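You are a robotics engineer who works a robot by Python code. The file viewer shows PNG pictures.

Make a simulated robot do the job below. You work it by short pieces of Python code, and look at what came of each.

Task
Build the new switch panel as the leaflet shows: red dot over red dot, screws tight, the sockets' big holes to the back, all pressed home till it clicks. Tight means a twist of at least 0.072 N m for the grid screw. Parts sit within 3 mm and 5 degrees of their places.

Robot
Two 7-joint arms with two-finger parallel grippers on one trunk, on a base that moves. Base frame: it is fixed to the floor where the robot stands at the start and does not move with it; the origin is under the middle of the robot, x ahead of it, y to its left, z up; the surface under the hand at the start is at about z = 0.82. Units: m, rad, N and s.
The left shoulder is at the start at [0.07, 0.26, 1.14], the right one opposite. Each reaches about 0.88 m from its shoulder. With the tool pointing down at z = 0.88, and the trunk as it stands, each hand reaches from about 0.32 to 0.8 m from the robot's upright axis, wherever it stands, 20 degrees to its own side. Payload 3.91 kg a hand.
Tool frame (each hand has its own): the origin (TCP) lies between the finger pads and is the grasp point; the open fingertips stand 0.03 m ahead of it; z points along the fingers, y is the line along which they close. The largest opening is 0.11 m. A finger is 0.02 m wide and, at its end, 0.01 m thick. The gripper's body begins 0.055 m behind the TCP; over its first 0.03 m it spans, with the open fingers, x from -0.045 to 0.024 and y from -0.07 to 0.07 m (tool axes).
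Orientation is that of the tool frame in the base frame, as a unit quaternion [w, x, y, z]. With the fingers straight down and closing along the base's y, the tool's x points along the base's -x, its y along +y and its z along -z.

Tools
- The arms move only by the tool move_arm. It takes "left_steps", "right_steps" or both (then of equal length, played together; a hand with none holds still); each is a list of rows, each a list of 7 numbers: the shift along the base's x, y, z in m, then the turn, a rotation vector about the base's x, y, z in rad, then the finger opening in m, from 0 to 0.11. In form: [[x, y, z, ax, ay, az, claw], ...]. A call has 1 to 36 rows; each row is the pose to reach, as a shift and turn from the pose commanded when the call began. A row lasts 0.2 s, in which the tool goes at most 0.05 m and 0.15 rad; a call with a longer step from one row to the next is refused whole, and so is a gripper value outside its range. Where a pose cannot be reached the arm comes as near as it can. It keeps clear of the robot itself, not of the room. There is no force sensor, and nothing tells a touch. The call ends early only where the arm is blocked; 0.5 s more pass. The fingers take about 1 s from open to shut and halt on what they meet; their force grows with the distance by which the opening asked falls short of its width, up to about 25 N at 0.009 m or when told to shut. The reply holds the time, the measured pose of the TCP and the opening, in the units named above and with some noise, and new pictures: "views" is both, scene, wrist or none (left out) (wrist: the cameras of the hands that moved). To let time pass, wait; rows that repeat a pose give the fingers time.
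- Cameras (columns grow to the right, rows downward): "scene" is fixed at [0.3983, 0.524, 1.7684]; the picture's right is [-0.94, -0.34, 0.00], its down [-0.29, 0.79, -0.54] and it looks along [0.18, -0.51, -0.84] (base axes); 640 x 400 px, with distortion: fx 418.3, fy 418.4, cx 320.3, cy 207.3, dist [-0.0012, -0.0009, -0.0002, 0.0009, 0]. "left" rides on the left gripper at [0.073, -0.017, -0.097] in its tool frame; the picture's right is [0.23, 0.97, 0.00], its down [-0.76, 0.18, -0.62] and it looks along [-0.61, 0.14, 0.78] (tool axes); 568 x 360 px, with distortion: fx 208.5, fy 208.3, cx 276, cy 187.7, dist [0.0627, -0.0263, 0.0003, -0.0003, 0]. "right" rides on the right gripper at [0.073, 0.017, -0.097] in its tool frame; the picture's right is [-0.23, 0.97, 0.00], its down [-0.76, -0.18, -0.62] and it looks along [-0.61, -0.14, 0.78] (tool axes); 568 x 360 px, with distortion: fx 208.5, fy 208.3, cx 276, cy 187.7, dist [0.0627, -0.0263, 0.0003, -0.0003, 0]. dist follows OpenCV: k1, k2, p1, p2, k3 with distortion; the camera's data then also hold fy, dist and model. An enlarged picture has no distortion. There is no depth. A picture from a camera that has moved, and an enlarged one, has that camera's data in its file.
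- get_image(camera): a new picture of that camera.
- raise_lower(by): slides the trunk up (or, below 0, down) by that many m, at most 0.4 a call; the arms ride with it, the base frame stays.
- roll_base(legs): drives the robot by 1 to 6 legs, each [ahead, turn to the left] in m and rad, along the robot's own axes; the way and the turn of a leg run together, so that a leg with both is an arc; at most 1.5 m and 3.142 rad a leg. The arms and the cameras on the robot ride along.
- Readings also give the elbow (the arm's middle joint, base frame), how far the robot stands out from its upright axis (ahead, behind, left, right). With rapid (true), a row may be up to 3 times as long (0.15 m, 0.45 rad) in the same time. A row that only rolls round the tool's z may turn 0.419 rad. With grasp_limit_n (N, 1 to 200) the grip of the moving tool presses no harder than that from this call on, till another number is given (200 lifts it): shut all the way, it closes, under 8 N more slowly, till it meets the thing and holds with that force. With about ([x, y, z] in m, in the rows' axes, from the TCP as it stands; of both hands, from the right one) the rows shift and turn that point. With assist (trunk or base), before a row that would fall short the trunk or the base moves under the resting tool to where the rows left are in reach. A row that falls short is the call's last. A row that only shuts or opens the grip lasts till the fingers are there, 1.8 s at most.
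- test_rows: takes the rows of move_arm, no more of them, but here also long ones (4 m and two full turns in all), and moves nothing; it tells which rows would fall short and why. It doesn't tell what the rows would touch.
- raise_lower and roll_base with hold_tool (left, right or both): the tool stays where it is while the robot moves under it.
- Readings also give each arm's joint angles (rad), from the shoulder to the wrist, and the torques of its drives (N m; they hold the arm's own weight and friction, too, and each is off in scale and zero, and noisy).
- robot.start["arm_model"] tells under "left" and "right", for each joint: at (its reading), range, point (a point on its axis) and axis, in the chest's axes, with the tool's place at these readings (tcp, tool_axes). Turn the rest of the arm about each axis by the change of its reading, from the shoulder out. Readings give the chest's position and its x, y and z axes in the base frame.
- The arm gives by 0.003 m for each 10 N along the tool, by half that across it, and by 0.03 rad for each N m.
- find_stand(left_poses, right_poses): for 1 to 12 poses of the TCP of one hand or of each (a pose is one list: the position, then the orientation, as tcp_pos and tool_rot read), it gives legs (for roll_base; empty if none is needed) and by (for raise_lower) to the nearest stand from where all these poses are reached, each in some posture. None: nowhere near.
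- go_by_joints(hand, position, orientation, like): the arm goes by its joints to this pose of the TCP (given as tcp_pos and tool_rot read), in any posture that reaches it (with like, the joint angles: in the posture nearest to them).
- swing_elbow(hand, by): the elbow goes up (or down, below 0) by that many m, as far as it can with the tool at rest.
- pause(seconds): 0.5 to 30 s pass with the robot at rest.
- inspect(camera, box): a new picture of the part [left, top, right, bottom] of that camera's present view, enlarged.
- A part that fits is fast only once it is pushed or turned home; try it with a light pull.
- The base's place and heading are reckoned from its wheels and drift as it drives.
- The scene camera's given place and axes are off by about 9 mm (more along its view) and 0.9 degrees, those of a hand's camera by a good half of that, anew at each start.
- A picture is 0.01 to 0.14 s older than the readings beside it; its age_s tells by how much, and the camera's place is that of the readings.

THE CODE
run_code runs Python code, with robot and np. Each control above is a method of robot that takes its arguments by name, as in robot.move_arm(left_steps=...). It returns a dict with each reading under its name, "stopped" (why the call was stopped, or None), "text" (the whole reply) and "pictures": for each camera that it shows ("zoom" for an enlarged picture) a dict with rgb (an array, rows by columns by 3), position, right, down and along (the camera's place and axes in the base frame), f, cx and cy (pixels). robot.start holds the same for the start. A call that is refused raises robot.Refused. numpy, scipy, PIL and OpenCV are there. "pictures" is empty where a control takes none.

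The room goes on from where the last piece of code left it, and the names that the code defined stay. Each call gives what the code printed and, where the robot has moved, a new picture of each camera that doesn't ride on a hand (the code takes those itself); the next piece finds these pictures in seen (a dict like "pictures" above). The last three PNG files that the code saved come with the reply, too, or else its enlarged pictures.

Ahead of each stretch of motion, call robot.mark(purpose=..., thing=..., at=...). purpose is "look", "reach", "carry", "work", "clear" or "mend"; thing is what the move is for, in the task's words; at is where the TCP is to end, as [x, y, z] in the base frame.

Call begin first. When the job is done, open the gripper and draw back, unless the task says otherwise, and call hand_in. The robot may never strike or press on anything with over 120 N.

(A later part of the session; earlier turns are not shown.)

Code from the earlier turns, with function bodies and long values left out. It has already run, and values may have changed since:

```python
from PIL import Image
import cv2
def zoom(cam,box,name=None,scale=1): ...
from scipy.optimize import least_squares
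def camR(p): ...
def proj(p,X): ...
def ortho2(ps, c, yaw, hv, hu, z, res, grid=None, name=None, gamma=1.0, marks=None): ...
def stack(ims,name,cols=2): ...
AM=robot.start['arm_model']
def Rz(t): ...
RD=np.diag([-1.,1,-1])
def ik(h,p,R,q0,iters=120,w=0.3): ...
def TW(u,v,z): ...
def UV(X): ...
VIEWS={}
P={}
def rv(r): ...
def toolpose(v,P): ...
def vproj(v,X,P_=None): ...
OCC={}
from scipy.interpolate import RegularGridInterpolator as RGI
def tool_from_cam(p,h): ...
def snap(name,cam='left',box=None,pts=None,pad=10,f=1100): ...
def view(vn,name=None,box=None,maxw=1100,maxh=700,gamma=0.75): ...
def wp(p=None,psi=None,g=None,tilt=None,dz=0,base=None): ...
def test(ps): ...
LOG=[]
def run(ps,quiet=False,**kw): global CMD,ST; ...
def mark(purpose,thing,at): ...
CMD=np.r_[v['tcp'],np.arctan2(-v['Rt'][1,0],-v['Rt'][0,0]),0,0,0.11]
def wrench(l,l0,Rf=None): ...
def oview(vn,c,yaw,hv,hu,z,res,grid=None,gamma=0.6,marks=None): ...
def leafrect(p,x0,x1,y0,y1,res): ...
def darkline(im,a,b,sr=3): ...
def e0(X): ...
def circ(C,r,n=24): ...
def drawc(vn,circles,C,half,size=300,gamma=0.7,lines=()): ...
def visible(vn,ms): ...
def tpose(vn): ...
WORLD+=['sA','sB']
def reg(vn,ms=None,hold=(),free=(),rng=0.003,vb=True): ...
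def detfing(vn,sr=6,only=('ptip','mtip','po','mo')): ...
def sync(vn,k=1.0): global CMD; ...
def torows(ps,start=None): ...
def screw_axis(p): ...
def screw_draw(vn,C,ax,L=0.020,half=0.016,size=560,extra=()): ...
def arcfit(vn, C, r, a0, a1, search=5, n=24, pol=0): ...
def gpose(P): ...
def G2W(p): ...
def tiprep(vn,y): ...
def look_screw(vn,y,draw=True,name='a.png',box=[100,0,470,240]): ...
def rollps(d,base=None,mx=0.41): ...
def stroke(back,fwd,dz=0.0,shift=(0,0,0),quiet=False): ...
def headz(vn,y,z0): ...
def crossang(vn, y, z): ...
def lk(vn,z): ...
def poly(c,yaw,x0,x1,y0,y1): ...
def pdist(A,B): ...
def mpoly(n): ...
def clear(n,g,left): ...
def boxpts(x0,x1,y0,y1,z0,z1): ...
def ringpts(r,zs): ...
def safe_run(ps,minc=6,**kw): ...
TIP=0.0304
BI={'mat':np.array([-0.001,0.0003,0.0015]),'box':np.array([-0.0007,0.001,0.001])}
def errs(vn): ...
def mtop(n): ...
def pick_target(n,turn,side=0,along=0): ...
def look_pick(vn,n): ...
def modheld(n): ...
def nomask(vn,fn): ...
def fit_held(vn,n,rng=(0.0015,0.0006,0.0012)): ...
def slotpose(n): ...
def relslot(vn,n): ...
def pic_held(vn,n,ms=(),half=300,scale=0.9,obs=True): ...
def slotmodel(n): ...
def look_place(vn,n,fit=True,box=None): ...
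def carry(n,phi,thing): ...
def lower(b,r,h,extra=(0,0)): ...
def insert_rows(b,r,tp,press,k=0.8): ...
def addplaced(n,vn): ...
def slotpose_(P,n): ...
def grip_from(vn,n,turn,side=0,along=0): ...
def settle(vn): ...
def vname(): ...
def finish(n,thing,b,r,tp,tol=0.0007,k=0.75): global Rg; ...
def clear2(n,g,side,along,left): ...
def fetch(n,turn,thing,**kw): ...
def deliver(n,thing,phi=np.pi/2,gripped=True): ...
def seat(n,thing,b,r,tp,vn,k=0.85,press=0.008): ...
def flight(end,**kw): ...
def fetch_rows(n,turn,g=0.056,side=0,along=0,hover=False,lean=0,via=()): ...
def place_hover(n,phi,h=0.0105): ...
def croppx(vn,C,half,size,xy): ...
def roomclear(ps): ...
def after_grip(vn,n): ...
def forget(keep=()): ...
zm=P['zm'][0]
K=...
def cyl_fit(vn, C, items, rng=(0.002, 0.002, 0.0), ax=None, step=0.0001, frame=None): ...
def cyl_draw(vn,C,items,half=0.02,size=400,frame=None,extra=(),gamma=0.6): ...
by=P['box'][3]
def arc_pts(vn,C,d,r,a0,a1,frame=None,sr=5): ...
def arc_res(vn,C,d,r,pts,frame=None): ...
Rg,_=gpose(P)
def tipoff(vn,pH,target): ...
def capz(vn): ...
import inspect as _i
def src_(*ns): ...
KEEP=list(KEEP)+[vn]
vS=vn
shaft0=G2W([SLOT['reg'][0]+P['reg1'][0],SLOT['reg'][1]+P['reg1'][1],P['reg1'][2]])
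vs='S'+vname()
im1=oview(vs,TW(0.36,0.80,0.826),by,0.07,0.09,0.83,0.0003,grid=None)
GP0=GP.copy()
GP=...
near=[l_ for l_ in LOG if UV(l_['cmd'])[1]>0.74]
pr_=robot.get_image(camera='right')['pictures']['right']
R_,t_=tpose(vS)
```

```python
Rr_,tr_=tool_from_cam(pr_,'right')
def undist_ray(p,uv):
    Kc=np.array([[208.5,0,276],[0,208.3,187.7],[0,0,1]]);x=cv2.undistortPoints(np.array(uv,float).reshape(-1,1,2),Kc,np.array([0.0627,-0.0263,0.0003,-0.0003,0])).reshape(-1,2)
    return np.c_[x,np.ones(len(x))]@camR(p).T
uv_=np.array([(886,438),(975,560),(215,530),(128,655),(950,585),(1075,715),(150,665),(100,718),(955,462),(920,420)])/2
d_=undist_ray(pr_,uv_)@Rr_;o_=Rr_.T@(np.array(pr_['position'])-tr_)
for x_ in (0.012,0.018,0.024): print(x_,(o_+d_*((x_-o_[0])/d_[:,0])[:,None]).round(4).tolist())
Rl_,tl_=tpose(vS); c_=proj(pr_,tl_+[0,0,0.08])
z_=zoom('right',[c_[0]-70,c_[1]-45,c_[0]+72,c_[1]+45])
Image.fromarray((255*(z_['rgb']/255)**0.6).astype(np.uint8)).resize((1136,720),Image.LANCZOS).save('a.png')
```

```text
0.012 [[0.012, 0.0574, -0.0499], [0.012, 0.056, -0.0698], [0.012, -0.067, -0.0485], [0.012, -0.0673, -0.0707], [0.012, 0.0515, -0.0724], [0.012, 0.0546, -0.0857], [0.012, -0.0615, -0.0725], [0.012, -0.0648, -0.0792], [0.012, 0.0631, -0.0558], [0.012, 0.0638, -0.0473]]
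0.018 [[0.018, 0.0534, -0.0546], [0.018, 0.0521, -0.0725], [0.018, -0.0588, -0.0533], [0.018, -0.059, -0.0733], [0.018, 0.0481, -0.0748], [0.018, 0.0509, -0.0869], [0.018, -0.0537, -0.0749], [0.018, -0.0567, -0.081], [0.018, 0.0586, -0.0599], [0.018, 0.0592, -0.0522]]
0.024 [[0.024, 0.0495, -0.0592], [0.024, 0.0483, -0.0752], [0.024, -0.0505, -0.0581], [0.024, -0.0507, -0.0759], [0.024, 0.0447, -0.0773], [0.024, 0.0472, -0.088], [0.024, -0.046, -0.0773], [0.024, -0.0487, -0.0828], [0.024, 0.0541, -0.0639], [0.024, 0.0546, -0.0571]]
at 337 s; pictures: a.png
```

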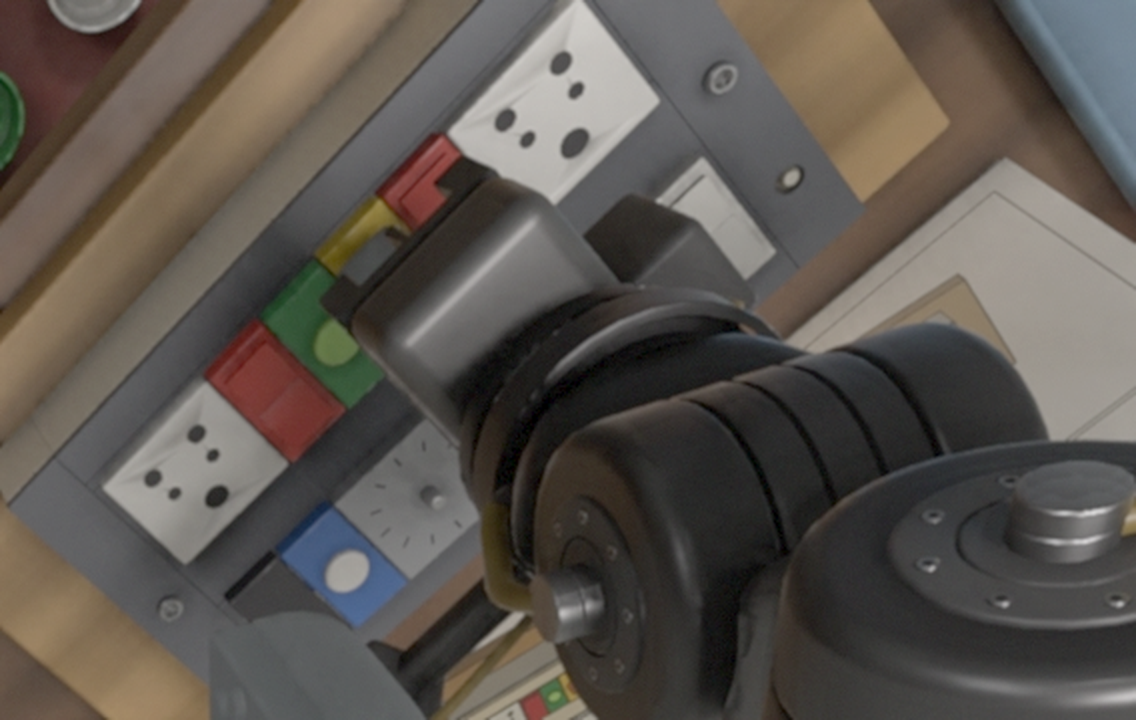

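```python
KDEP=0.0095
tgK=K+[0,0,TIP-KDEP]
end=wp(tgK+[0,0,0.016]-BI['mat'],by+np.pi/2,g=0.038)
ps=flight(end,first=[wp(g=0.034)],top=0.008,tail=(0.003,0))
for p_ in ps: print(UV(p_).round(3),p_[2].round(3),p_[6].round(3),roomclear([p_]))
mark('reach','knob',tgK); safe_run(ps)
vn=vname(); snap(vn); vK=vn; KEEP.append(vn)
view(vn,'a.png')
```

```text
[-0.082  0.501] 0.933 0.034 (315, 153)
[-0.082  0.501] 0.953 0.034 (315, 163)
[-0.064  0.514] 0.975 0.034 (302, 163)
[-0.031  0.536] 0.975 0.034 (280, 144)
[0.001 0.559] 0.975 0.035 (258, 124)
[0.034 0.581] 0.975 0.035 (235, 105)
[0.066 0.603] 0.975 0.035 (213, 85)
[0.099 0.626] 0.973 0.036 (190, 65)
[0.131 0.648] 0.967 0.036 (168, 43)
[0.163 0.67 ] 0.962 0.036 (146, 61)
[0.195 0.692] 0.956 0.036 (124, 56)
[0.227 0.714] 0.95 0.037 (102, 45)
[0.259 0.737] 0.944 0.037 (80, 77)
[0.291 0.759] 0.938 0.037 (57, 109)
[0.323 0.781] 0.932 0.038 (35, 141)
[0.355 0.803] 0.925 0.038 (13, 173)
[0.361 0.807] 0.899 0.038 (9, 179)
[0.361 0.807] 0.885 0.038 (9, 179)
[0.361 0.807] 0.88 0.038 (9, 179)
[0.361 0.807] 0.877 0.038 (9, 179)
rows 20 clear (9, 43) t342.2 err mm [-2.32  0.79  1.22] mrad [-1.4  1.  -5.9] g 0.0375 q [ 1.41  1.12 -2.17  1.18 -0.84  0.19 -2.31] tau7 0.02 cz 1.336
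at 342 s; pictures: scene, a.png
```

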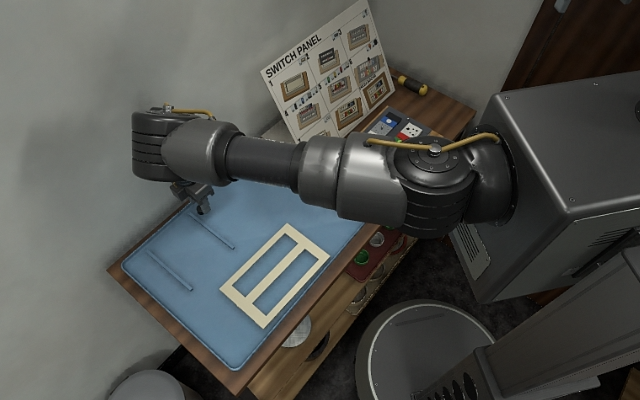

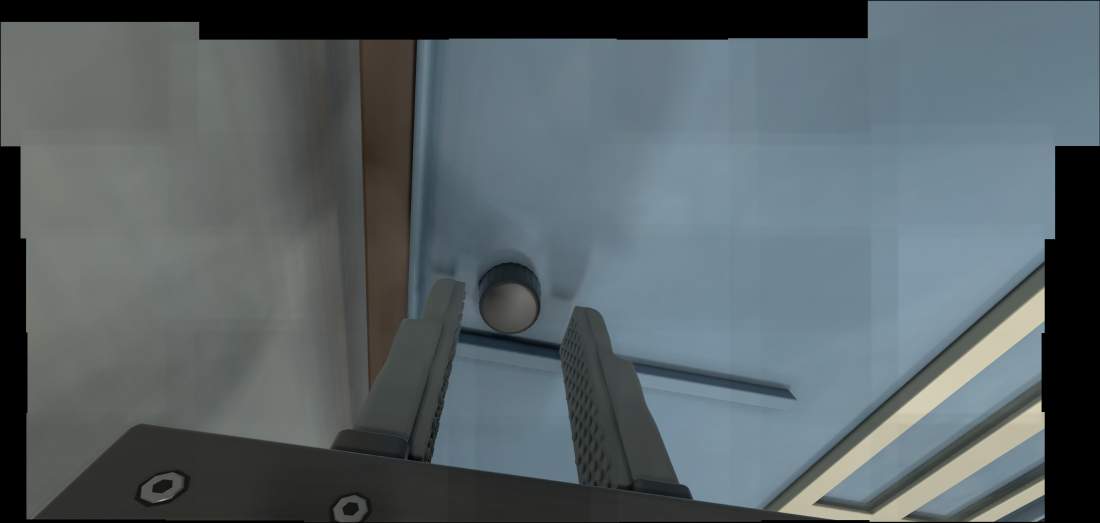

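```python
try: reg(vK,['cover0'],rng=0.002)
except Exception as e: print(e)
print(errs(vK))
stack([cyl_draw(vK,K,[(0,0.0118),(0.0152,0.012)],half=0.02,size=600),drawc(vK,[],K-[0,0,0.0076],0.02,600,0.5)],'a.png')
```

```text
coarse [ 0.1 -0.5  0.1] 4.07 L92 cover0:6,0.6
v_L92 [ 0.11 -0.04 -0.09  0.74 -0.43  0.52] +- [0.36 0.48 0.32 0.78 0.8  1.1 ]
true-cmd [-2.2   0.75  1.13] [-0.7  0.6 -5.3]
at 342 s; pictures: a.png
```

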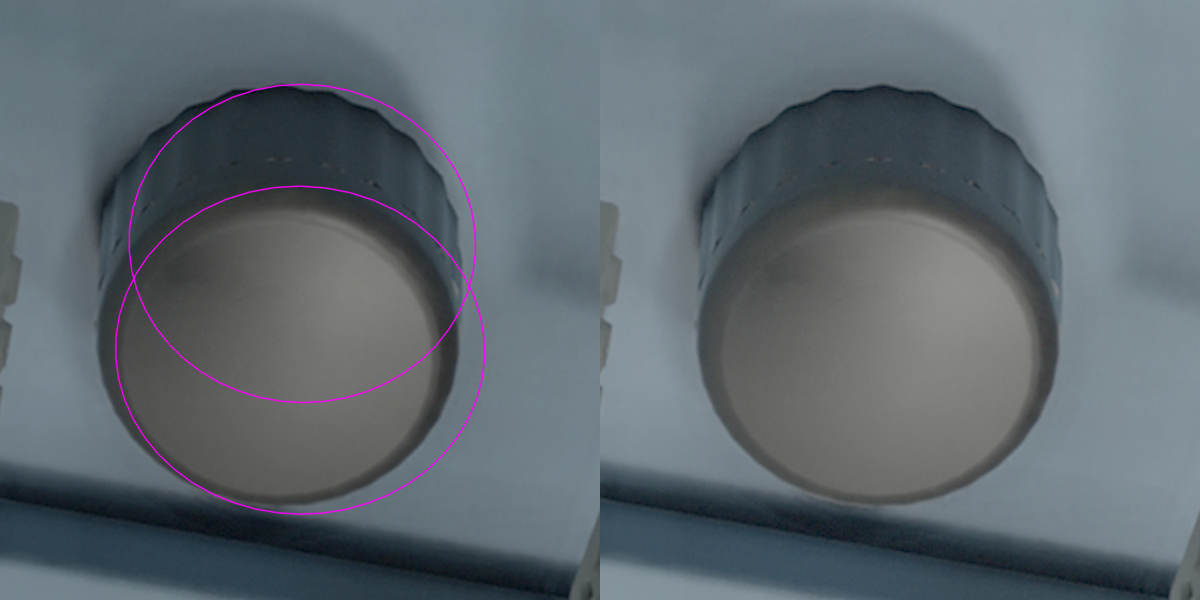

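```python
Kb=K.copy();Kb[2]=zm;print(zm)
C1,d1_,s1=cyl_fit(vK,Kb,[(0,0.0123,-160,-20),(-0.014,0.0116,10,170)],rng=(0.003,0.003,0)); print(d1_,s1)
x_=np.r_[C1[:2],0.0123,0.0116,0.014,0.0100,0.0152]
for it in range(3):
    C=np.r_[x_[:2],zm]
    A_=arc_pts(vK,C,0,x_[2],-165,-15,sr=5);B_=arc_pts(vK,C,-x_[4],x_[3],5,175,sr=4);T_=arc_pts(vK,C,-x_[6],x_[5],-10,190,sr=3)
    def fres(x):
        C=np.r_[x[:2],zm]
        return np.r_[arc_res(vK,C,0,x[2],A_),arc_res(vK,C,-x[4],x[3],B_),arc_res(vK,C,-x[6],x[5],T_)*0.5,(x[4]-0.014)*200,(x[6]-0.0152)*200]
    o_=least_squares(fres,x_,loss='soft_l1',f_scale=0.1,x_scale=1e-3);x_=o_.x;print(((x_-np.r_[K[:2],0,0,0,0,0])*1000).round(2),np.std(o_.fun).round(3))
KN=x_.copy();Kb=np.r_[x_[:2],zm]
R_,t_=tpose(vK);print('knob base in tool',((R_@RD).T@(Kb-t_)*1000).round(2))
stack([cyl_draw(vK,Kb,[(0,x_[2]),(-x_[4],x_[3]),(-x_[6],x_[5])],half=0.024,size=800)],'a.png',1)
```

```text
0.8260362774597584
[1.5 0.2 0. ] 2.8825287662977623
[ 1.52  0.33 12.39 11.59 13.69  9.94 15.03] 0.076
[ 1.52  0.34 12.41 11.6  13.64  9.95 14.99] 0.078
[ 1.52  0.34 12.41 11.61 13.64  9.94 14.99] 0.081
knob base in tool [  0.89  -2.08 -51.86]
at 342 s; pictures: a.png
```

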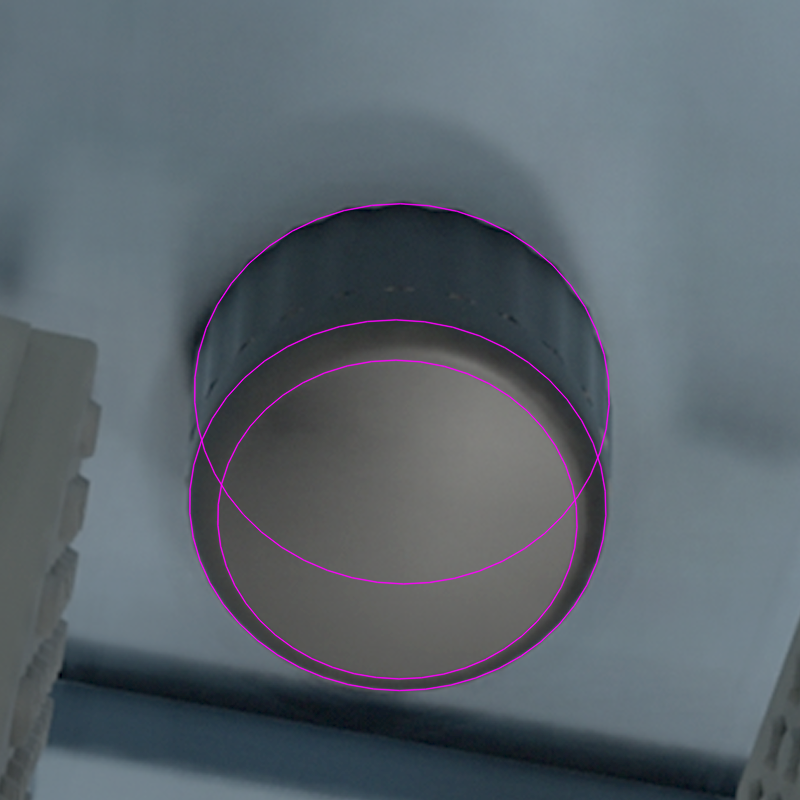

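```python
R_,t_=tpose(vK);tgK=Kb+[0,0,0.0054+TIP]
Wg=wp(CMD[:3]+tgK-t_);Wg[2]=tgK[2]-0.0006;h_=CMD[2]-Wg[2];print(h_,roomclear([Wg]))
mark('reach','knob',tgK)
run([wp(dz=h_*0.72,base=Wg),wp(dz=h_*0.36,base=Wg),wp(dz=h_*0.1,base=Wg),Wg,wp(g=0.012,base=Wg)])
vn=vname(); snap(vn); vK2=vn; KEEP.append(vn)
try: reg(vn,['cover0'],rng=0.002)
except Exception as e: print(e)
print(errs(vn))
R_,t_=tpose(vn);print('knob base in tool',((R_@RD).T@(Kb-t_)*1000).round(2))
stack([cyl_draw(vn,Kb,[(0,KN[2]),(-KN[4],KN[3]),(-KN[6],KN[5])],half=0.026,size=700)],'a.png',1)
```

```text
0.015531671988940232 (7, 180)
t344.0 err mm [-2.62  0.11  1.8 ] mrad [ 0.6  0.6 -2.9] g 0.0226 q [ 1.36  1.1  -2.17  1.13 -0.8   0.21 -2.32] tau7 -0.04 cz 1.336 
need at least one array to concatenate
true-cmd [-2.62  0.11  1.8 ] [ 0.6  0.6 -2.9]
knob base in tool [  0.73  -0.21 -37.  ]
at 344 s; pictures: scene, a.png
```

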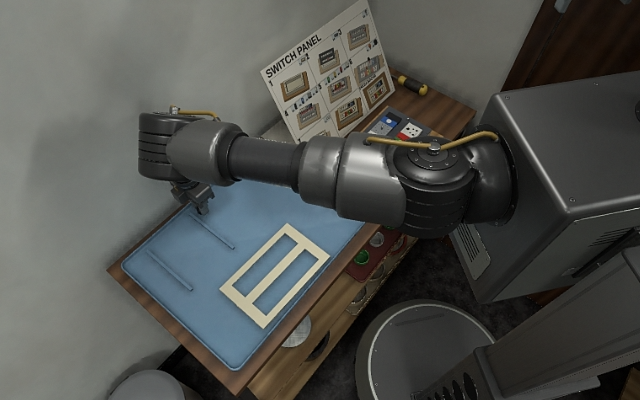

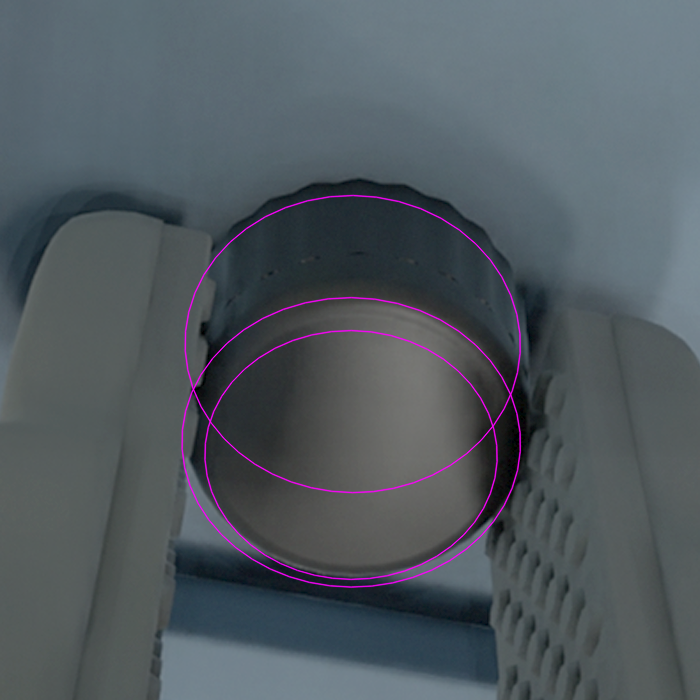

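```python
def knob_fit(vn,kH,sz=0.0004,stilt=0.01,first=True):
    R,t=tpose(vn);F0=R@RD;x=np.array(kH,float)
    def fr(x): return F0@x[:3]+t,F0@rv([x[3],x[4],0])
    if first:
        C,Fm=fr(x);C1,d,s=cyl_fit(vn,C,[(0,KN[2],-140,-35),(-KN[4],KN[3],45,140)],rng=(0.002,0.002,0),frame=Fm);x[:3]=F0.T@(C1-t);print('coarse',d,round(s,2))
    for it in range(3):
        C,Fm=fr(x);A=arc_pts(vn,C,0,KN[2],-140,-30,Fm,sr=4);B=arc_pts(vn,C,-KN[4],KN[3],42,145,Fm,sr=3)
        def f(y):
            C,Fm=fr(y);return np.r_[arc_res(vn,C,0,KN[2],A,Fm),arc_res(vn,C,-KN[4],KN[3],B,Fm),(y[2]-kH[2])/sz*0.4,(y[3:5]-kH[3:5])/stilt*0.4]
        o=least_squares(f,x,loss='soft_l1',f_scale=0.15,x_scale=[1e-3]*3+[0.03]*2);x=o.x
    print('knob in tool',(x*1000).round(2),'rms',np.std(o.fun).round(3));C,Fm=fr(x)
    return x,cyl_draw(vn,C,[(0,KN[2]),(-KN[4],KN[3]),(-KN[6],KN[5])],half=0.026,size=600,frame=Fm)
kH0=np.r_[(R_@RD).T@(Kb-t_),0,0]
for sz,st_ in((0.0004,0.01),(0.002,0.01),(0.0004,0.05)):
    kH,im=knob_fit(vK2,kH0,sz,st_)
kH,im=knob_fit(vK2,kH0,0.0004,0.02)
stack([im],'a.png',1)
```

```text
coarse [-1.1  0.   0. ] 2.37
knob in tool [ -0.66  -0.22 -36.56  -0.26  -0.96] rms 0.099
coarse [-1.1  0.   0. ] 2.37
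knob in tool [ -0.72  -0.23 -36.44  -0.24  -1.39] rms 0.093
coarse [-1.1  0.   0. ] 2.37
knob in tool [ -0.62  -0.23 -36.48  -3.1  -16.15] rms 0.101
coarse [-1.1  0.   0. ] 2.37
knob in tool [ -0.65  -0.22 -36.55  -1.    -3.82] rms 0.1
at 344 s; pictures: a.png
```

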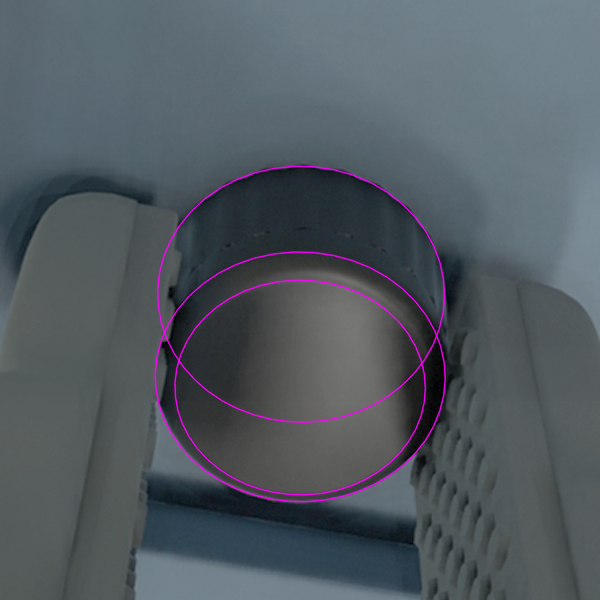

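```python
shaftT=shaft0+Rg@[0,-0.00005,0.0098]
psi=by+np.pi/2
end=wp(shaftT+[0,0,0.003]-Rz(psi)@kH[:3]-BI['box'],psi,tilt=(0,0))
ps=flight(end,lift=0.045)
for p_ in ps: print(UV(p_).round(3),p_[2].round(3),p_[6].round(3),roomclear([p_]))
mark('carry','knob',end[:3]-[0,0,0.012]); safe_run(ps)
vn=vname(); snap(vn); vK3=vn; KEEP.append(vn)
kH2,im=knob_fit(vn,kH,0.0004,0.02)
def knob_boxes(P,R,t): return [(R,t,np.array([-0.013,-0.013,0]),np.array([0.013,0.013,0.015]))]
print(OCC['reg1'](P,VIEWS[vn])[0])
stack([im],'a.png',1)
```

```text
[0.362 0.809] 0.88 0.012 (7, 180)
[0.349 0.802] 0.91 0.012 (14, 167)
[0.316 0.786] 0.919 0.012 (30, 134)
[0.283 0.769] 0.929 0.012 (47, 101)
[0.25  0.753] 0.938 0.012 (63, 68)
[0.218 0.736] 0.947 0.012 (80, 35)
[0.185 0.72 ] 0.957 0.012 (96, 33)
[0.152 0.703] 0.966 0.012 (113, 50)
[0.119 0.687] 0.974 0.012 (130, 30)
[0.085 0.67 ] 0.975 0.012 (147, 28)
[0.051 0.653] 0.975 0.012 (164, 43)
[0.017 0.636] 0.975 0.012 (181, 57)
[-0.017  0.618] 0.975 0.012 (198, 72)
[-0.05   0.601] 0.975 0.012 (215, 87)
[-0.084  0.584] 0.975 0.012 (232, 102)
[-0.11   0.572] 0.974 0.012 (245, 113)
[-0.115  0.569] 0.965 0.012 (247, 110)
[-0.115  0.569] 0.958 0.012 (247, 106)
[-0.115  0.569] 0.953 0.012 (247, 104)
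[-0.115  0.569] 0.949 0.012 (247, 102)
[-0.115  0.569] 0.947 0.012 (247, 101)
rows 21 clear (7, 28) t348.6 err mm [-1.59  0.69  1.15] mrad [-0.6 -1.  -4.4] g 0.0226 q [ 1.51  0.2  -1.97  1.4  -1.15  0.01 -1.26] tau7 0.02 cz 1.341 
coarse [-0.1  0.   0. ] 2.74
knob in tool [ -0.73  -0.21 -36.53  -1.42  -5.8 ] rms 0.069
(array([[ 0.9415,  0.3371, -0.0014],
       [-0.3371,  0.9415,  0.0002],
       [ 0.0013,  0.0003,  1.    ]]), array([ 0.499 , -0.2948,  0.8986]), [np.float64(-0.021828026814757998), np.float64(-0.02238308227155532), np.float64(-0.008548145803766718)], [np.float64(0.021828026814757998), np.float64(0.02238308227155532), 0])
at 349 s; pictures: scene, a.png
```

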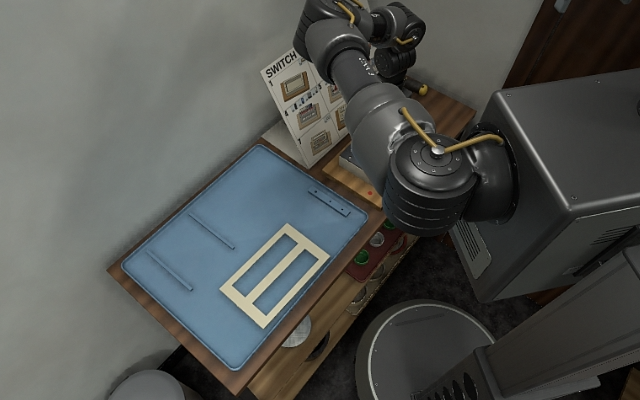

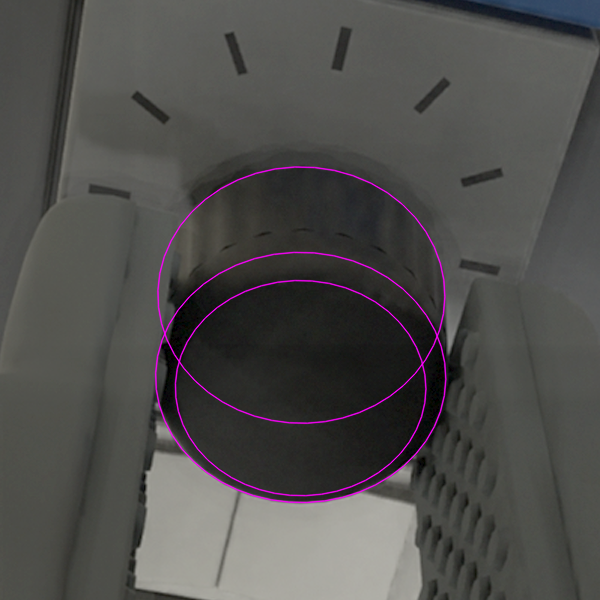

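```python
kH=(kH+kH2)/2
def _kb(P,v):
    R,t=toolpose(v,P);return [(R@RD,R@RD@kH[:3]+t,[-0.013,-0.013,0],[0.013,0.013,0.015])]
OCC['knobH']=_kb
reg(vK3,hold=['knobH']);print(errs(vK3))
off=tipoff(vK3,kH[:3],shaftT);print('knob bottom vs shaft top',(off*1000).round(2))
# dial marks in two views
res_=0.0001
def dial(vn):
    return oview(vn,shaft0,by,0.024,0.024,shaft0[2],res_,gamma=0.6)
d1,d2=dial(vS),dial(vK3)
for d in (d1,d2):
    g=cv2.GaussianBlur(d.mean(2).astype(np.float32),(0,0),1.2);bg=cv2.medianBlur(d.mean(2).astype(np.uint8),41).astype(np.float32)
    m=((bg-g)/bg>0.17).astype(np.uint8);nl,lb,stt,ce=cv2.connectedComponentsWithStats(m)
    o=[]
    for s_,c_ in zip(stt[1:],ce[1:]):
        rr_=np.hypot(*(c_-240))*0.1
        if 120<s_[4]<600 and 14<rr_<21: o.append((round(np.degrees(np.arctan2(240-c_[1],c_[0]-240))),round((240-c_[1])*0.1,2),round((240-c_[0])*0.1,2),round(rr_,2)))
    print(sorted(o))
stack([d1,d2],'a.png')
```

```text
coarse [-0.3  0.6 -0. ] 2.0 L94 box:1,0.7 grid:3,1.1 wC1:2,1.0 wD1:1,0.9 reg1:3,1.4 blue1:4,1.0 black1:4,1.5 yel1:2,0.8 green1:3,2.7 redF1:4,2.9 s11:4,2.8
v_L94 [-0.01  0.49  0.17 -0.58  1.3   0.41] +- [0.05 0.06 0.07 0.77 0.66 0.4 ]
true-cmd [-1.6   1.18  1.32] [-1.2  0.3 -4. ]
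knob bottom vs shaft top [-0.57  0.74  2.93]
[(-150, np.float64(-8.6), np.float64(15.14), np.float64(17.41)), (-120, np.float64(-14.98), np.float64(8.73), np.float64(17.34)), (-90, np.float64(-17.4), np.float64(-0.05), np.float64(17.4)), (-60, np.float64(-15.12), np.float64(-8.75), np.float64(17.47)), (-30, np.float64(-8.71), np.float64(-15.17), np.float64(17.49)), (0, np.float64(0.0), np.float64(-17.49), np.float64(17.49)), (30, np.float64(8.81), np.float64(-15.13), np.float64(17.51)), (60, np.float64(15.25), np.float64(-8.75), np.float64(17.58)), (90, np.float64(17.63), np.float64(0.05), np.float64(17.63)), (120, np.float64(15.34), np.float64(8.75), np.float64(17.66)), (149, np.float64(8.95), np.float64(15.15), np.float64(17.6)), (180, np.float64(0.15), np.float64(17.5), np.float64(17.5))]
[(-91, np.float64(-17.57), np.float64(0.25), np.float64(17.57)), (-61, np.float64(-15.24), np.float64(-8.44), np.float64(17.42)), (-31, np.float64(-8.86), np.float64(-14.85), np.float64(17.29)), (0, np.float64(-0.15), np.float64(-17.2), np.float64(17.2)), (30, np.float64(8.63), np.float64(-14.8), np.float64(17.13)), (61, np.float64(15.05), np.float64(-8.41), np.float64(17.24)), (91, np.float64(17.53), np.float64(0.26), np.float64(17.53))]
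at 349 s; pictures: a.png
```

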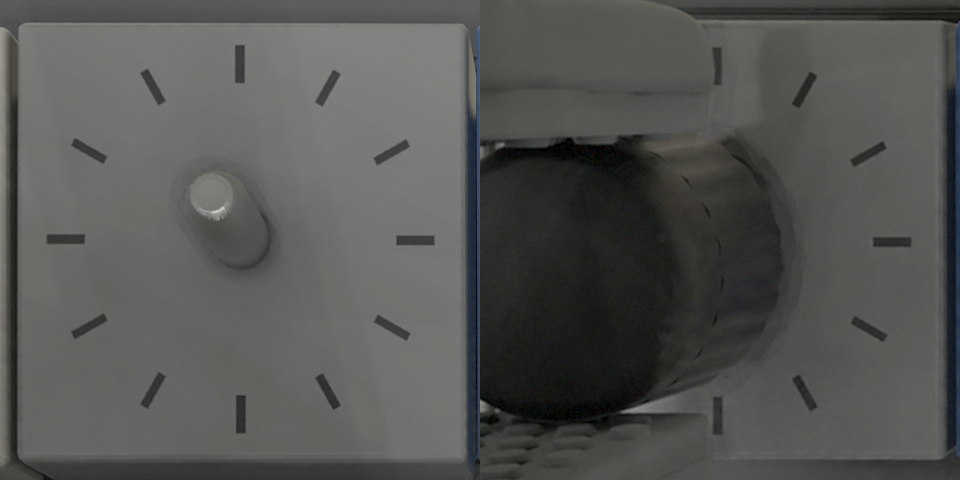

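```python
W=wp(CMD[:3]+Rg@[0.00045,-0.00045,0]);tr=0.00293+0.0098
mark('work','knob',W[:3]-[0,0,tr]);l0=LOG[-1]
run([wp(dz=-z,base=W) for z in (0.001,0.0025,0.005,0.008)]);e1=LOG[-1]['e'][2];print(wrench(LOG[-1],l0))
if e1>4.5: raise RuntimeError('not entering')
run([wp(dz=-z,base=W) for z in (0.0105,tr,tr+0.004,tr+0.0075,tr+0.0075)]);print('press',wrench(LOG[-1],l0))
vn=vname(); snap(vn); vK4=vn
kH3,im=knob_fit(vn,kH,0.001,0.02,first=False);reg(vn,hold=['knobH']);print(errs(vn))
print('knob bottom vs plate',(tipoff(vn,kH3[:3],shaft0)*1000).round(2))
stack([im,dial(vn)],'a.png')
```

```text
t349.9 err mm [-2.06  0.29  1.45] mrad [-0.5  0.2 -3.5] g 0.0226 q [ 1.5   0.19 -1.98  1.37 -1.14  0.01 -1.27] tau7 0.02 cz 1.341 
(array([-0.1,  0.1, -0.8]), array([-0.16,  0.  , -0.  ]))
t351.0 err mm [-2.59  1.5   9.93] mrad [-4.4 -4.1 -4.1] g 0.0227 q [ 1.49  0.19 -1.98  1.36 -1.14  0.   -1.28] tau7 0.03 cz 1.341 
press (array([ 1.3,  1.2, 13.2]), array([-0.22, -0.06, -0.01]))
knob in tool [ -0.96  -0.33 -36.16  -4.02  -9.45] rms 0.151
coarse [ 0.9 -0.9  0.6] 2.03 L95 box:1,0.5 grid:3,1.1 wC1:1,0.4 wD1:1,4.4 reg1:3,1.0 blue1:4,1.5 black1:4,1.6 yel1:2,0.7 green1:3,3.0 redF1:4,2.3 s11:4,2.5
v_L95 [ 0.89 -0.76  0.47 -1.58  1.05  2.27] +- [0.05 0.05 0.06 0.73 0.63 0.4 ]
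true-cmd [-1.71  0.74 10.4 ] [-6.  -3.  -1.8]
knob bottom vs plate [ 0.21 -0.6   1.97]
at 351 s; pictures: scene, a.png
```

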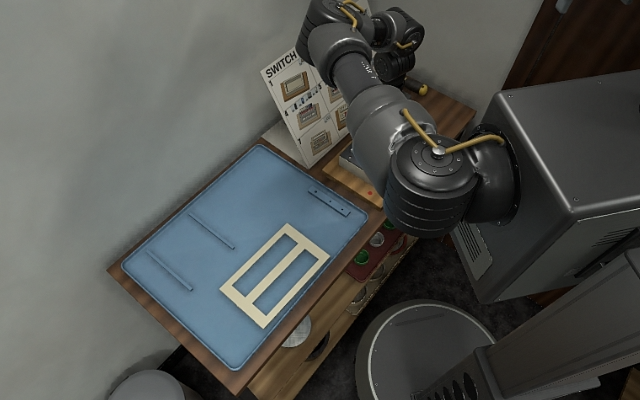

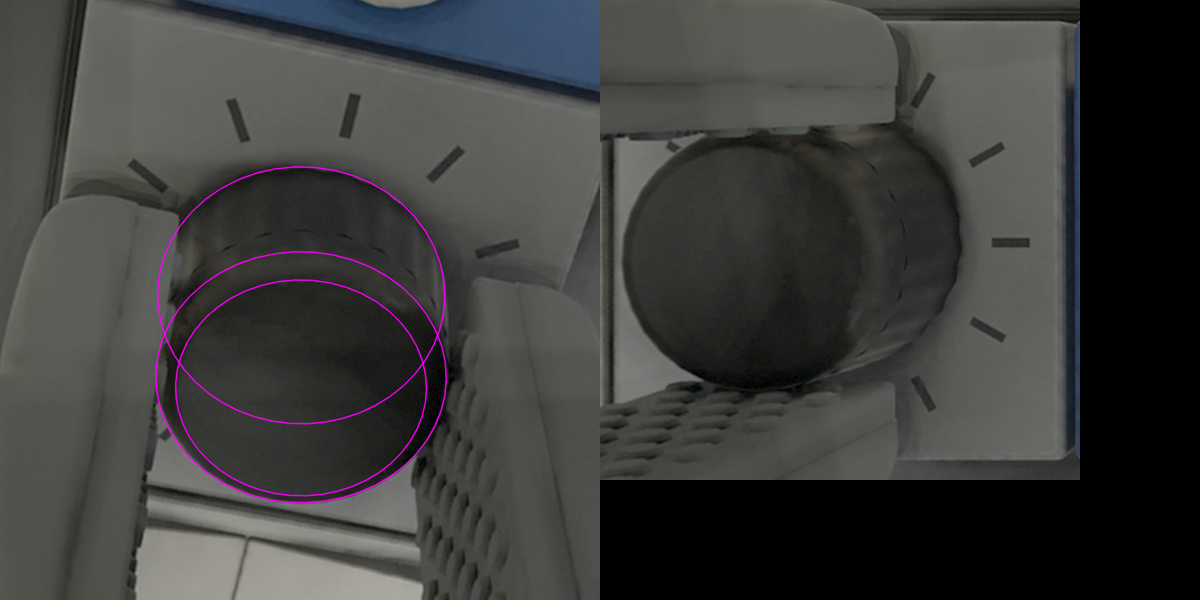

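```python
z1=LOG[-1]['t'][2]
run([wp(dz=-z,base=W) for z in (tr+0.0095,tr+0.011)]);print('press',wrench(LOG[-1],l0),'moved mm',(LOG[-1]['t'][2]-z1)*1000)
trh=tr-0.0014
run([wp(dz=-trh-0.003,base=W),wp(dz=-trh+0.001,base=W),wp(dz=-trh+0.0032,base=W)]);print('pull',wrench(LOG[-1],l0),'moved mm',(LOG[-1]['t'][2]-z1)*1000)
vn=vname(); snap(vn); vK5=vn
kH3,im=knob_fit(vn,kH,0.001,0.02,first=False);reg(vn,hold=['knobH']);print(errs(vn))
print('knob bottom vs plate',(tipoff(vn,kH3[:3],shaft0)*1000).round(2))
stack([dial(vK4),dial(vn)],'a.png')
```

```text
t351.9 err mm [-2.45 -0.2  12.46] mrad [-6.7 -3.9 -2.2] g 0.0231 q [ 1.49  0.19 -1.98  1.36 -1.13  0.   -1.28] tau7 -0.03 cz 1.341 
press (array([-0.4,  5.2, 19.1]), array([-0.92, -0.25,  0.04])) moved mm -0.9690142254120682
t352.9 err mm [-1.   -0.16  1.98] mrad [-1.8  0.2 -6.8] g 0.0232 q [ 1.5   0.19 -1.97  1.37 -1.14  0.01 -1.27] tau7 -0.06 cz 1.342 
pull (array([-0.9,  2.7, -0.1]), array([-0.79, -0.15,  0.08])) moved mm 4.158343112306895
knob in tool [ -0.67  -0.42 -34.85   0.2   -5.06] rms 0.125
coarse [-0. -0. -0.] 1.84 L96 box:1,0.8 grid:3,2.0 wC1:1,0.6 wD1:1,0.4 reg1:1,0.7 blue1:4,1.6 black1:4,1.3 yel1:2,1.4 green1:2,2.6 redF1:4,1.5 s11:4,2.2
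v_L96 [-0.08  0.1  -0.19 -0.13  0.87  2.61] +- [0.05 0.05 0.06 0.76 0.67 0.44]
true-cmd [-1.09 -0.07  1.79] [-1.9  1.1 -4.2]
knob bottom vs plate [ 0.96 -0.77  6.76]
at 353 s; pictures: scene, a.png
```

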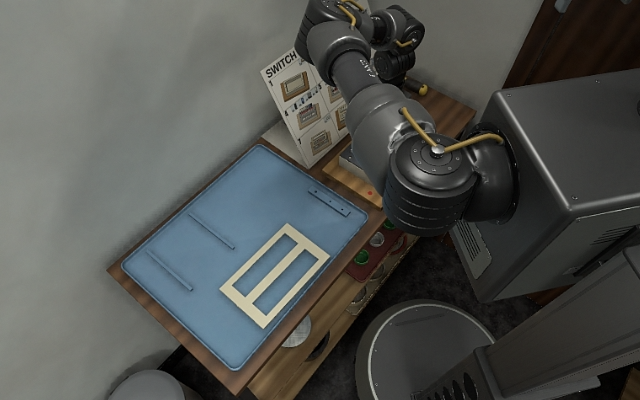

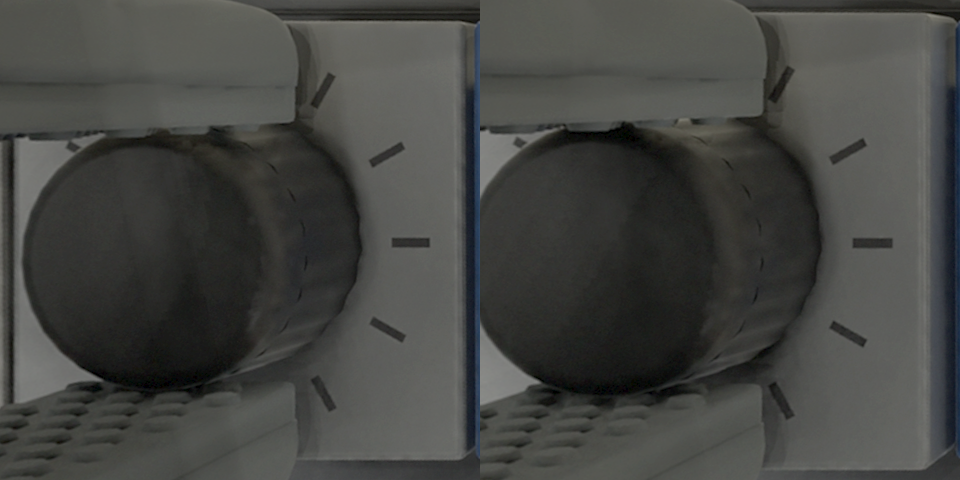

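```python
WORLD.remove('reg1')
for v_ in (vK4,vK5):
    reg(v_,hold=['knobH','reg1']);print(errs(v_))
def dialfit(vn,h0,vb=True):
    C=shaft0+Rg@[0,0,h0];d=oview(vn,C,by,0.024,0.024,C[2],0.0001,gamma=0.6)
    g=cv2.GaussianBlur(d.mean(2).astype(np.float32),(0,0),1.2);bg=cv2.medianBlur(d.mean(2).astype(np.uint8),41).astype(np.float32)
    nl,lb,stt,ce=cv2.connectedComponentsWithStats(((bg-g)/bg>0.17).astype(np.uint8));X=[];Y=[]
    for s_,c_ in zip(stt[1:],ce[1:]):
        p=np.array([240-c_[1],240-c_[0]])*1e-4;a=np.arctan2(p[1],p[0]);k=np.round(a/(np.pi/6))*np.pi/6;m=0.0175*np.array([np.cos(k),np.sin(k)])
        if 230<s_[4]<520 and np.linalg.norm(p-m)<0.003: X.append(C+Rz(by)@[p[0],p[1],0]);Y.append(np.r_[m,0])
    uv=vproj(VIEWS[vn],np.array(X));Y=np.array(Y)
    o=least_squares(lambda x:(vproj(VIEWS[vn],shaft0+(Y@Rz(x[3]).T+x[:3])@Rg.T)-uv).ravel(),[0,0,h0,0],x_scale=[1e-3]*3+[0.02])
    if vb: print(vn,'dial n',len(Y),(o.x*1000).round(2),'rms',o.fun.std().round(2))
    return o.x,d
for v_,h0 in ((vS,0),(vK3,0),(vK4,0),(vK5,0.004)): x_,d_=dialfit(v_,h0)
view(vK5,'a.png',box=[700,100,2200,1200],gamma=0.6)
for l_ in LOG[-6:]: print(l_['cmd'][2].round(4),l_['t'][2].round(4),l_['e'].round(2),l_['g'])
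```

```text
coarse [ 0.9 -0.9  0.6] 1.99 L95 reg1:3,1.1 box:1,0.5 grid:3,1.1 wC1:1,0.3 wD1:1,4.5 blue1:4,1.6 black1:4,1.5 yel1:2,0.7 green1:3,2.9 redF1:4,2.3 s11:4,2.7
v_L95 [ 0.89 -0.79  0.47 -1.44  1.08  2.12] +- [0.05 0.05 0.06 0.74 0.64 0.41]
true-cmd [-1.7   0.71 -1.7 ] [-5.8 -3.  -2. ]
coarse [-0.6 -0.3 -0.6] 1.89 L96 reg1:1,10.4 box:1,2.9 grid:3,1.8 wC1:1,3.3 wD1:2,0.6 blue1:4,2.2 black1:3,0.8 yel1:1,4.2 green1:4,1.6 redF1:4,1.1 s11:4,3.3
v_L96 [-0.27 -0.45 -0.83 -0.44  0.67 -1.84] +- [0.05 0.05 0.07 0.82 0.7  0.43]
true-cmd [-1.27 -0.61  1.16] [-2.2  0.9 -8.7]
L90 dial n 12 [ 0.15  0.03 -0.11 -1.27] rms 0.41
L94 dial n 7 [-0.07  0.29  0.05 -0.46] rms 0.32
L95 dial n 5 [-0.19  0.37  0.15  2.99] rms 0.18
L96 dial n 4 [ 0.45 -0.51  4.81 -6.69] rms 0.22
0.8612 0.863 [-2.62  0.11  1.8 ] 0.0226
0.9465 0.9477 [-1.59  0.69  1.15] 0.0226
0.9385 0.94 [-2.06  0.29  1.45] 0.0226
0.9263 0.9362 [-2.59  1.5   9.93] 0.0227
0.9228 0.9352 [-2.45 -0.2  12.46] 0.0231
0.9384 0.9404 [-1.   -0.16  1.98] 0.0232
at 353 s; pictures: a.png
```

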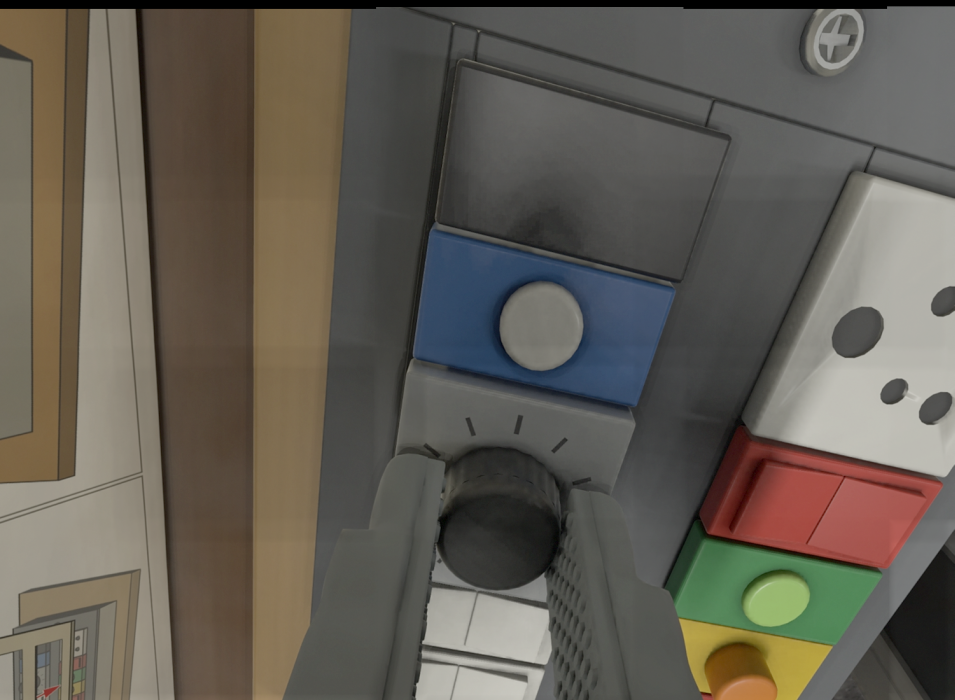

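```python
WORLD.append('reg1')
for i_ in range(2,len(LOG)):
    a_,b_,c_=LOG[i_-2],LOG[i_-1],LOG[i_]
    if b_['e'][2]>6 and c_['cmd'][2]-b_['cmd'][2]>0.007 and np.linalg.norm(c_['cmd'][:2]-b_['cmd'][:2])<0.001:
        print(i_,round(c_['time']),(Rg.T@(c_['cmd'][:3]-G2W([0,0,0])))[:2].round(3),'e0 %.1f press e %.1f pull e %.2f rise %.2f'%(a_['e'][2],b_['e'][2],c_['e'][2],(c_['t'][2]-b_['t'][2])*1000),wrench(b_,a_)[0],wrench(c_,a_)[0])
Image.new('RGB',(8,8)).save('a.png')
```

```text
12 37 [-0.028  0.001] e0 10.6 press e 14.7 pull e 0.92 rise 0.56 [0.3 0.7 4.7] [ -2.8  -1.6 -19.7]
48 168 [0.036 0.08 ] e0 0.6 press e 8.7 pull e -1.66 rise -0.02 [ 0.8  3.4 13.2] [-0.8 -2.8 -6.9]
54 183 [0.035 0.058] e0 0.2 press e 9.4 pull e -1.62 rise 0.02 [ 1.4  2.  11.6] [ 1.3 -0.2 -6.7]
60 198 [0.035 0.014] e0 2.3 press e 10.7 pull e 0.86 rise 1.14 [ 1.8  2.3 14.4] [-0.1  0.7 -1.9]
64 210 [0.036 0.033] e0 2.0 press e 10.1 pull e -1.68 rise -0.54 [ 1.7  1.3 13. ] [-0.5 -3.  -8. ]
68 223 [ 0.036 -0.023] e0 0.9 press e 9.3 pull e -1.90 rise 0.04 [ 1.6  2.8 17.5] [ 0.8 -2.5 -3.7]
72 235 [ 0.036 -0.057] e0 3.1 press e 8.7 pull e 0.05 rise 2.58 [ 2.3 -2.  13.3] [-0.8  0.1 -5.1]
76 250 [ 0.035 -0.081] e0 0.9 press e 9.8 pull e -1.62 rise -0.25 [ 0.8  1.2 13.5] [ 0.9  0.6 -5.5]
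80 263 [-0.032  0.069] e0 2.0 press e 10.0 pull e -1.07 rise 0.09 [ 2.   2.4 15.5] [-0.2 -3.4 -7.1]
84 274 [-0.033  0.034] e0 2.2 press e 9.6 pull e -1.47 rise 0.10 [ 1.9  3.  13.9] [ 1.3  2.6 -5.3]
88 285 [-0.032  0.011] e0 0.5 press e 11.2 pull e -1.79 rise -1.82 [ 2.6  0.4 15.2] [ 1.   1.1 -6.1]
92 298 [-0.032 -0.008] e0 1.2 press e 9.9 pull e -2.33 rise -1.06 [ 1.5  2.4 13.4] [-0.5 -2.8 -9.1]
96 309 [-0.032 -0.031] e0 1.2 press e 9.4 pull e -2.23 rise -0.40 [ 0.4  1.1 12.5] [-1.8 -3.6 -8.7]
100 325 [-0.033 -0.067] e0 2.6 press e 9.7 pull e -1.44 rise 0.01 [ 1.5  0.9 14.8] [ 0.3  1.3 -5.2]
106 337 [-0.033  0.01 ] e0 1.7 press e 8.2 pull e -1.23 rise 1.10 [ 2.4 -0.1 13.5] [ 1.9 -2.5 -6.1]
113 353 [ 0.036 -0.023] e0 9.9 press e 12.5 pull e 1.98 rise 5.13 [-1.6  3.9  6. ] [ -2.2   1.5 -13.2]
at 353 s; pictures: a.png
```

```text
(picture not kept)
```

```python
W2=CMD.copy();l1=LOG[-1]
mark('mend','regulator with its knob',W2[:3]+[0,0,0.0165])
run([wp(dz=z,base=W2) for z in (0.004,0.010,0.0145,0.0165)]);print(wrench(LOG[-1],l0))
vn=vname(); snap(vn); vK6=vn
WORLD.remove('reg1')
def _rb(P,v):
    R,t=toolpose(v,P);return [(R@RD,R@RD@kH3[:3]+t,[-0.0235,-0.0235,-0.031],[0.0235,0.0235,-0.001])]
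OCC['regH']=_rb
reg(vn,hold=['knobH','regH']);print(errs(vn))
kH4,im=knob_fit(vn,kH3,0.001,0.02,first=False)
xd,d_=dialfit(vn,0.0215)
print('knob bottom vs plate home',(tipoff(vn,kH4[:3],shaft0)*1000).round(2))
view(vn,'b.png',box=[700,100,2200,1200],gamma=0.6);stack([im,d_],'a.png')
```

```text
t354.1 err mm [-1.85  0.66  1.51] mrad [-2.6  0.8 -5.6] g 0.0232 q [ 1.53  0.2  -1.96  1.4  -1.17  0.02 -1.25] tau7 -0.06 cz 1.342 
(array([-1.4,  2.1, -0.7]), array([-0.71, -0.35,  0.08]))
coarse [ 0.3 -0.6  0.9] 1.91 L97 box:1,1.6 grid:3,0.8 wC1:3,1.0 wD1:2,2.9 blue1:3,1.9 black1:3,2.6 yel1:2,3.1 green1:3,1.5 redF1:4,2.6 s11:4,3.4
v_L97 [ 0.4  -0.37  0.72 -0.7   0.11  0.03] +- [0.07 0.08 0.07 0.85 0.73 0.5 ]
true-cmd [-1.45  0.29  2.23] [-3.3  1.  -5.6]
knob in tool [ -1.02  -0.34 -33.9   -2.65 -21.67] rms 0.214
L97 dial n 4 [ 0.03  0.26 22.35 -4.21] rms 0.26
knob bottom vs plate home [ 0.47 -0.95 24.66]
at 354 s; pictures: scene, b.png, a.png
```

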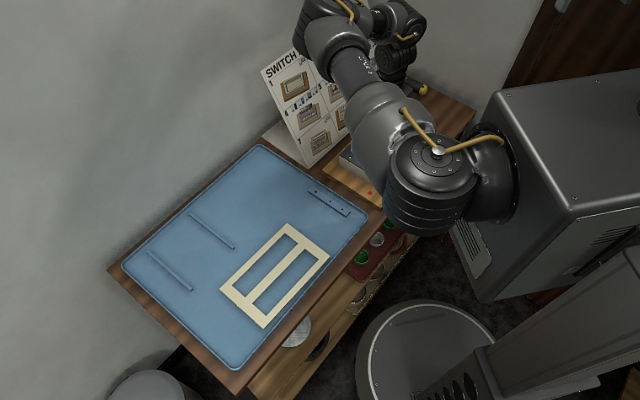

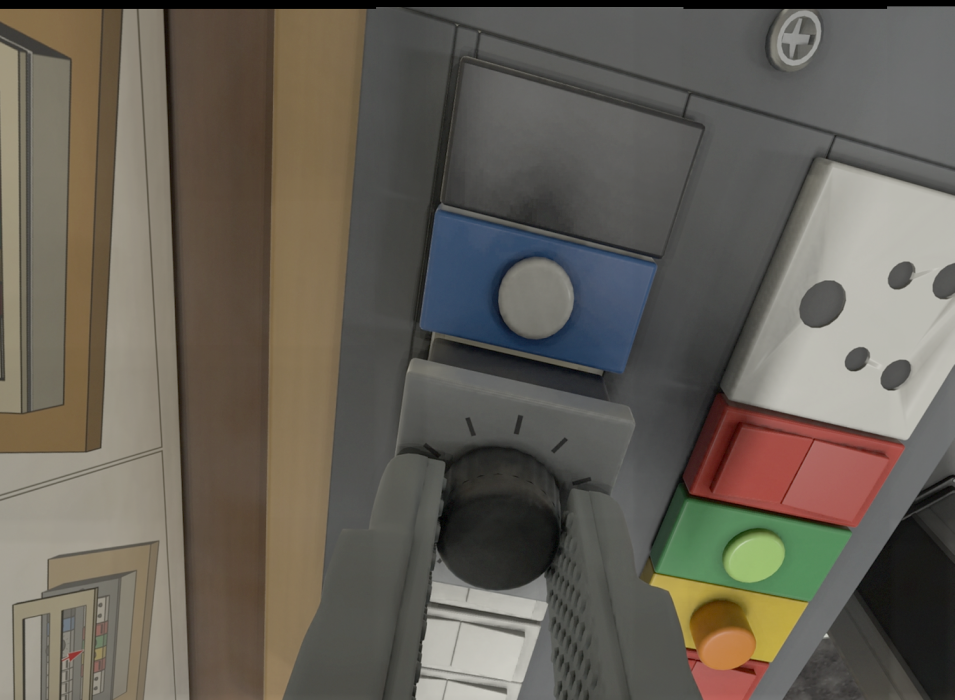

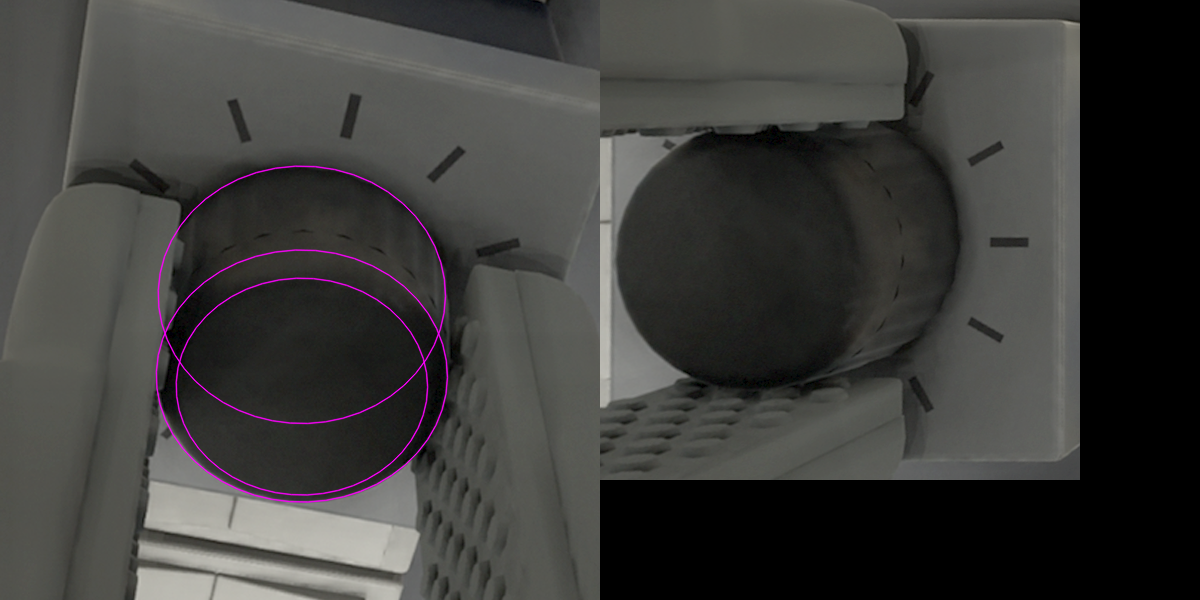

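```python
W3=wp(CMD[:3]+Rg@[0,-0.0001,0]);zn=0.9339;tr=W3[2]-zn;print(tr)
mark('mend','regulator with its knob',np.r_[W3[:2],zn]);l2=LOG[-1]
run([wp(dz=-z,base=W3) for z in (0.0012,0.003,0.007,0.013,0.018,tr,tr+0.0045,tr+0.008,tr+0.008)]);print('press',wrench(LOG[-1],l2),LOG[-1]['t'][2])
zt=LOG[-1]['t'][2]
if zt>0.9365: raise RuntimeError('high')
vn=vname(); snap(vn); vK7=vn; reg(vn,hold=['knobH','regH']); xd,d7=dialfit(vn,0)
stack([d7],'a.png',1)
```

```text
0.020983512650803227
t355.9 err mm [-3.7   0.62  9.55] mrad [-5.2 -3.6 -4.1] g 0.0232 q [ 1.48  0.19 -1.98  1.36 -1.14 -0.   -1.28] tau7 0.0 cz 1.341 
press (array([ 2.5,  0.4, 10.6]), array([-0.1 ,  0.16, -0.06])) 0.9354464375278249
coarse [ 1.5 -0.  -1.2] 2.02 L98 box:1,0.6 grid:3,0.9 wC1:1,0.1 wD1:1,0.3 blue1:3,1.1 black1:4,1.7 yel1:2,0.9 green1:4,2.8 redF1:4,2.5 s11:4,2.9
v_L98 [ 1.64 -0.06 -0.85 -1.27  0.29  1.35] +- [0.05 0.05 0.06 0.72 0.63 0.43]
L98 dial n 4 [-0.52  0.17 -0.14  1.61] rms 0.23
at 356 s; pictures: scene, a.png
```

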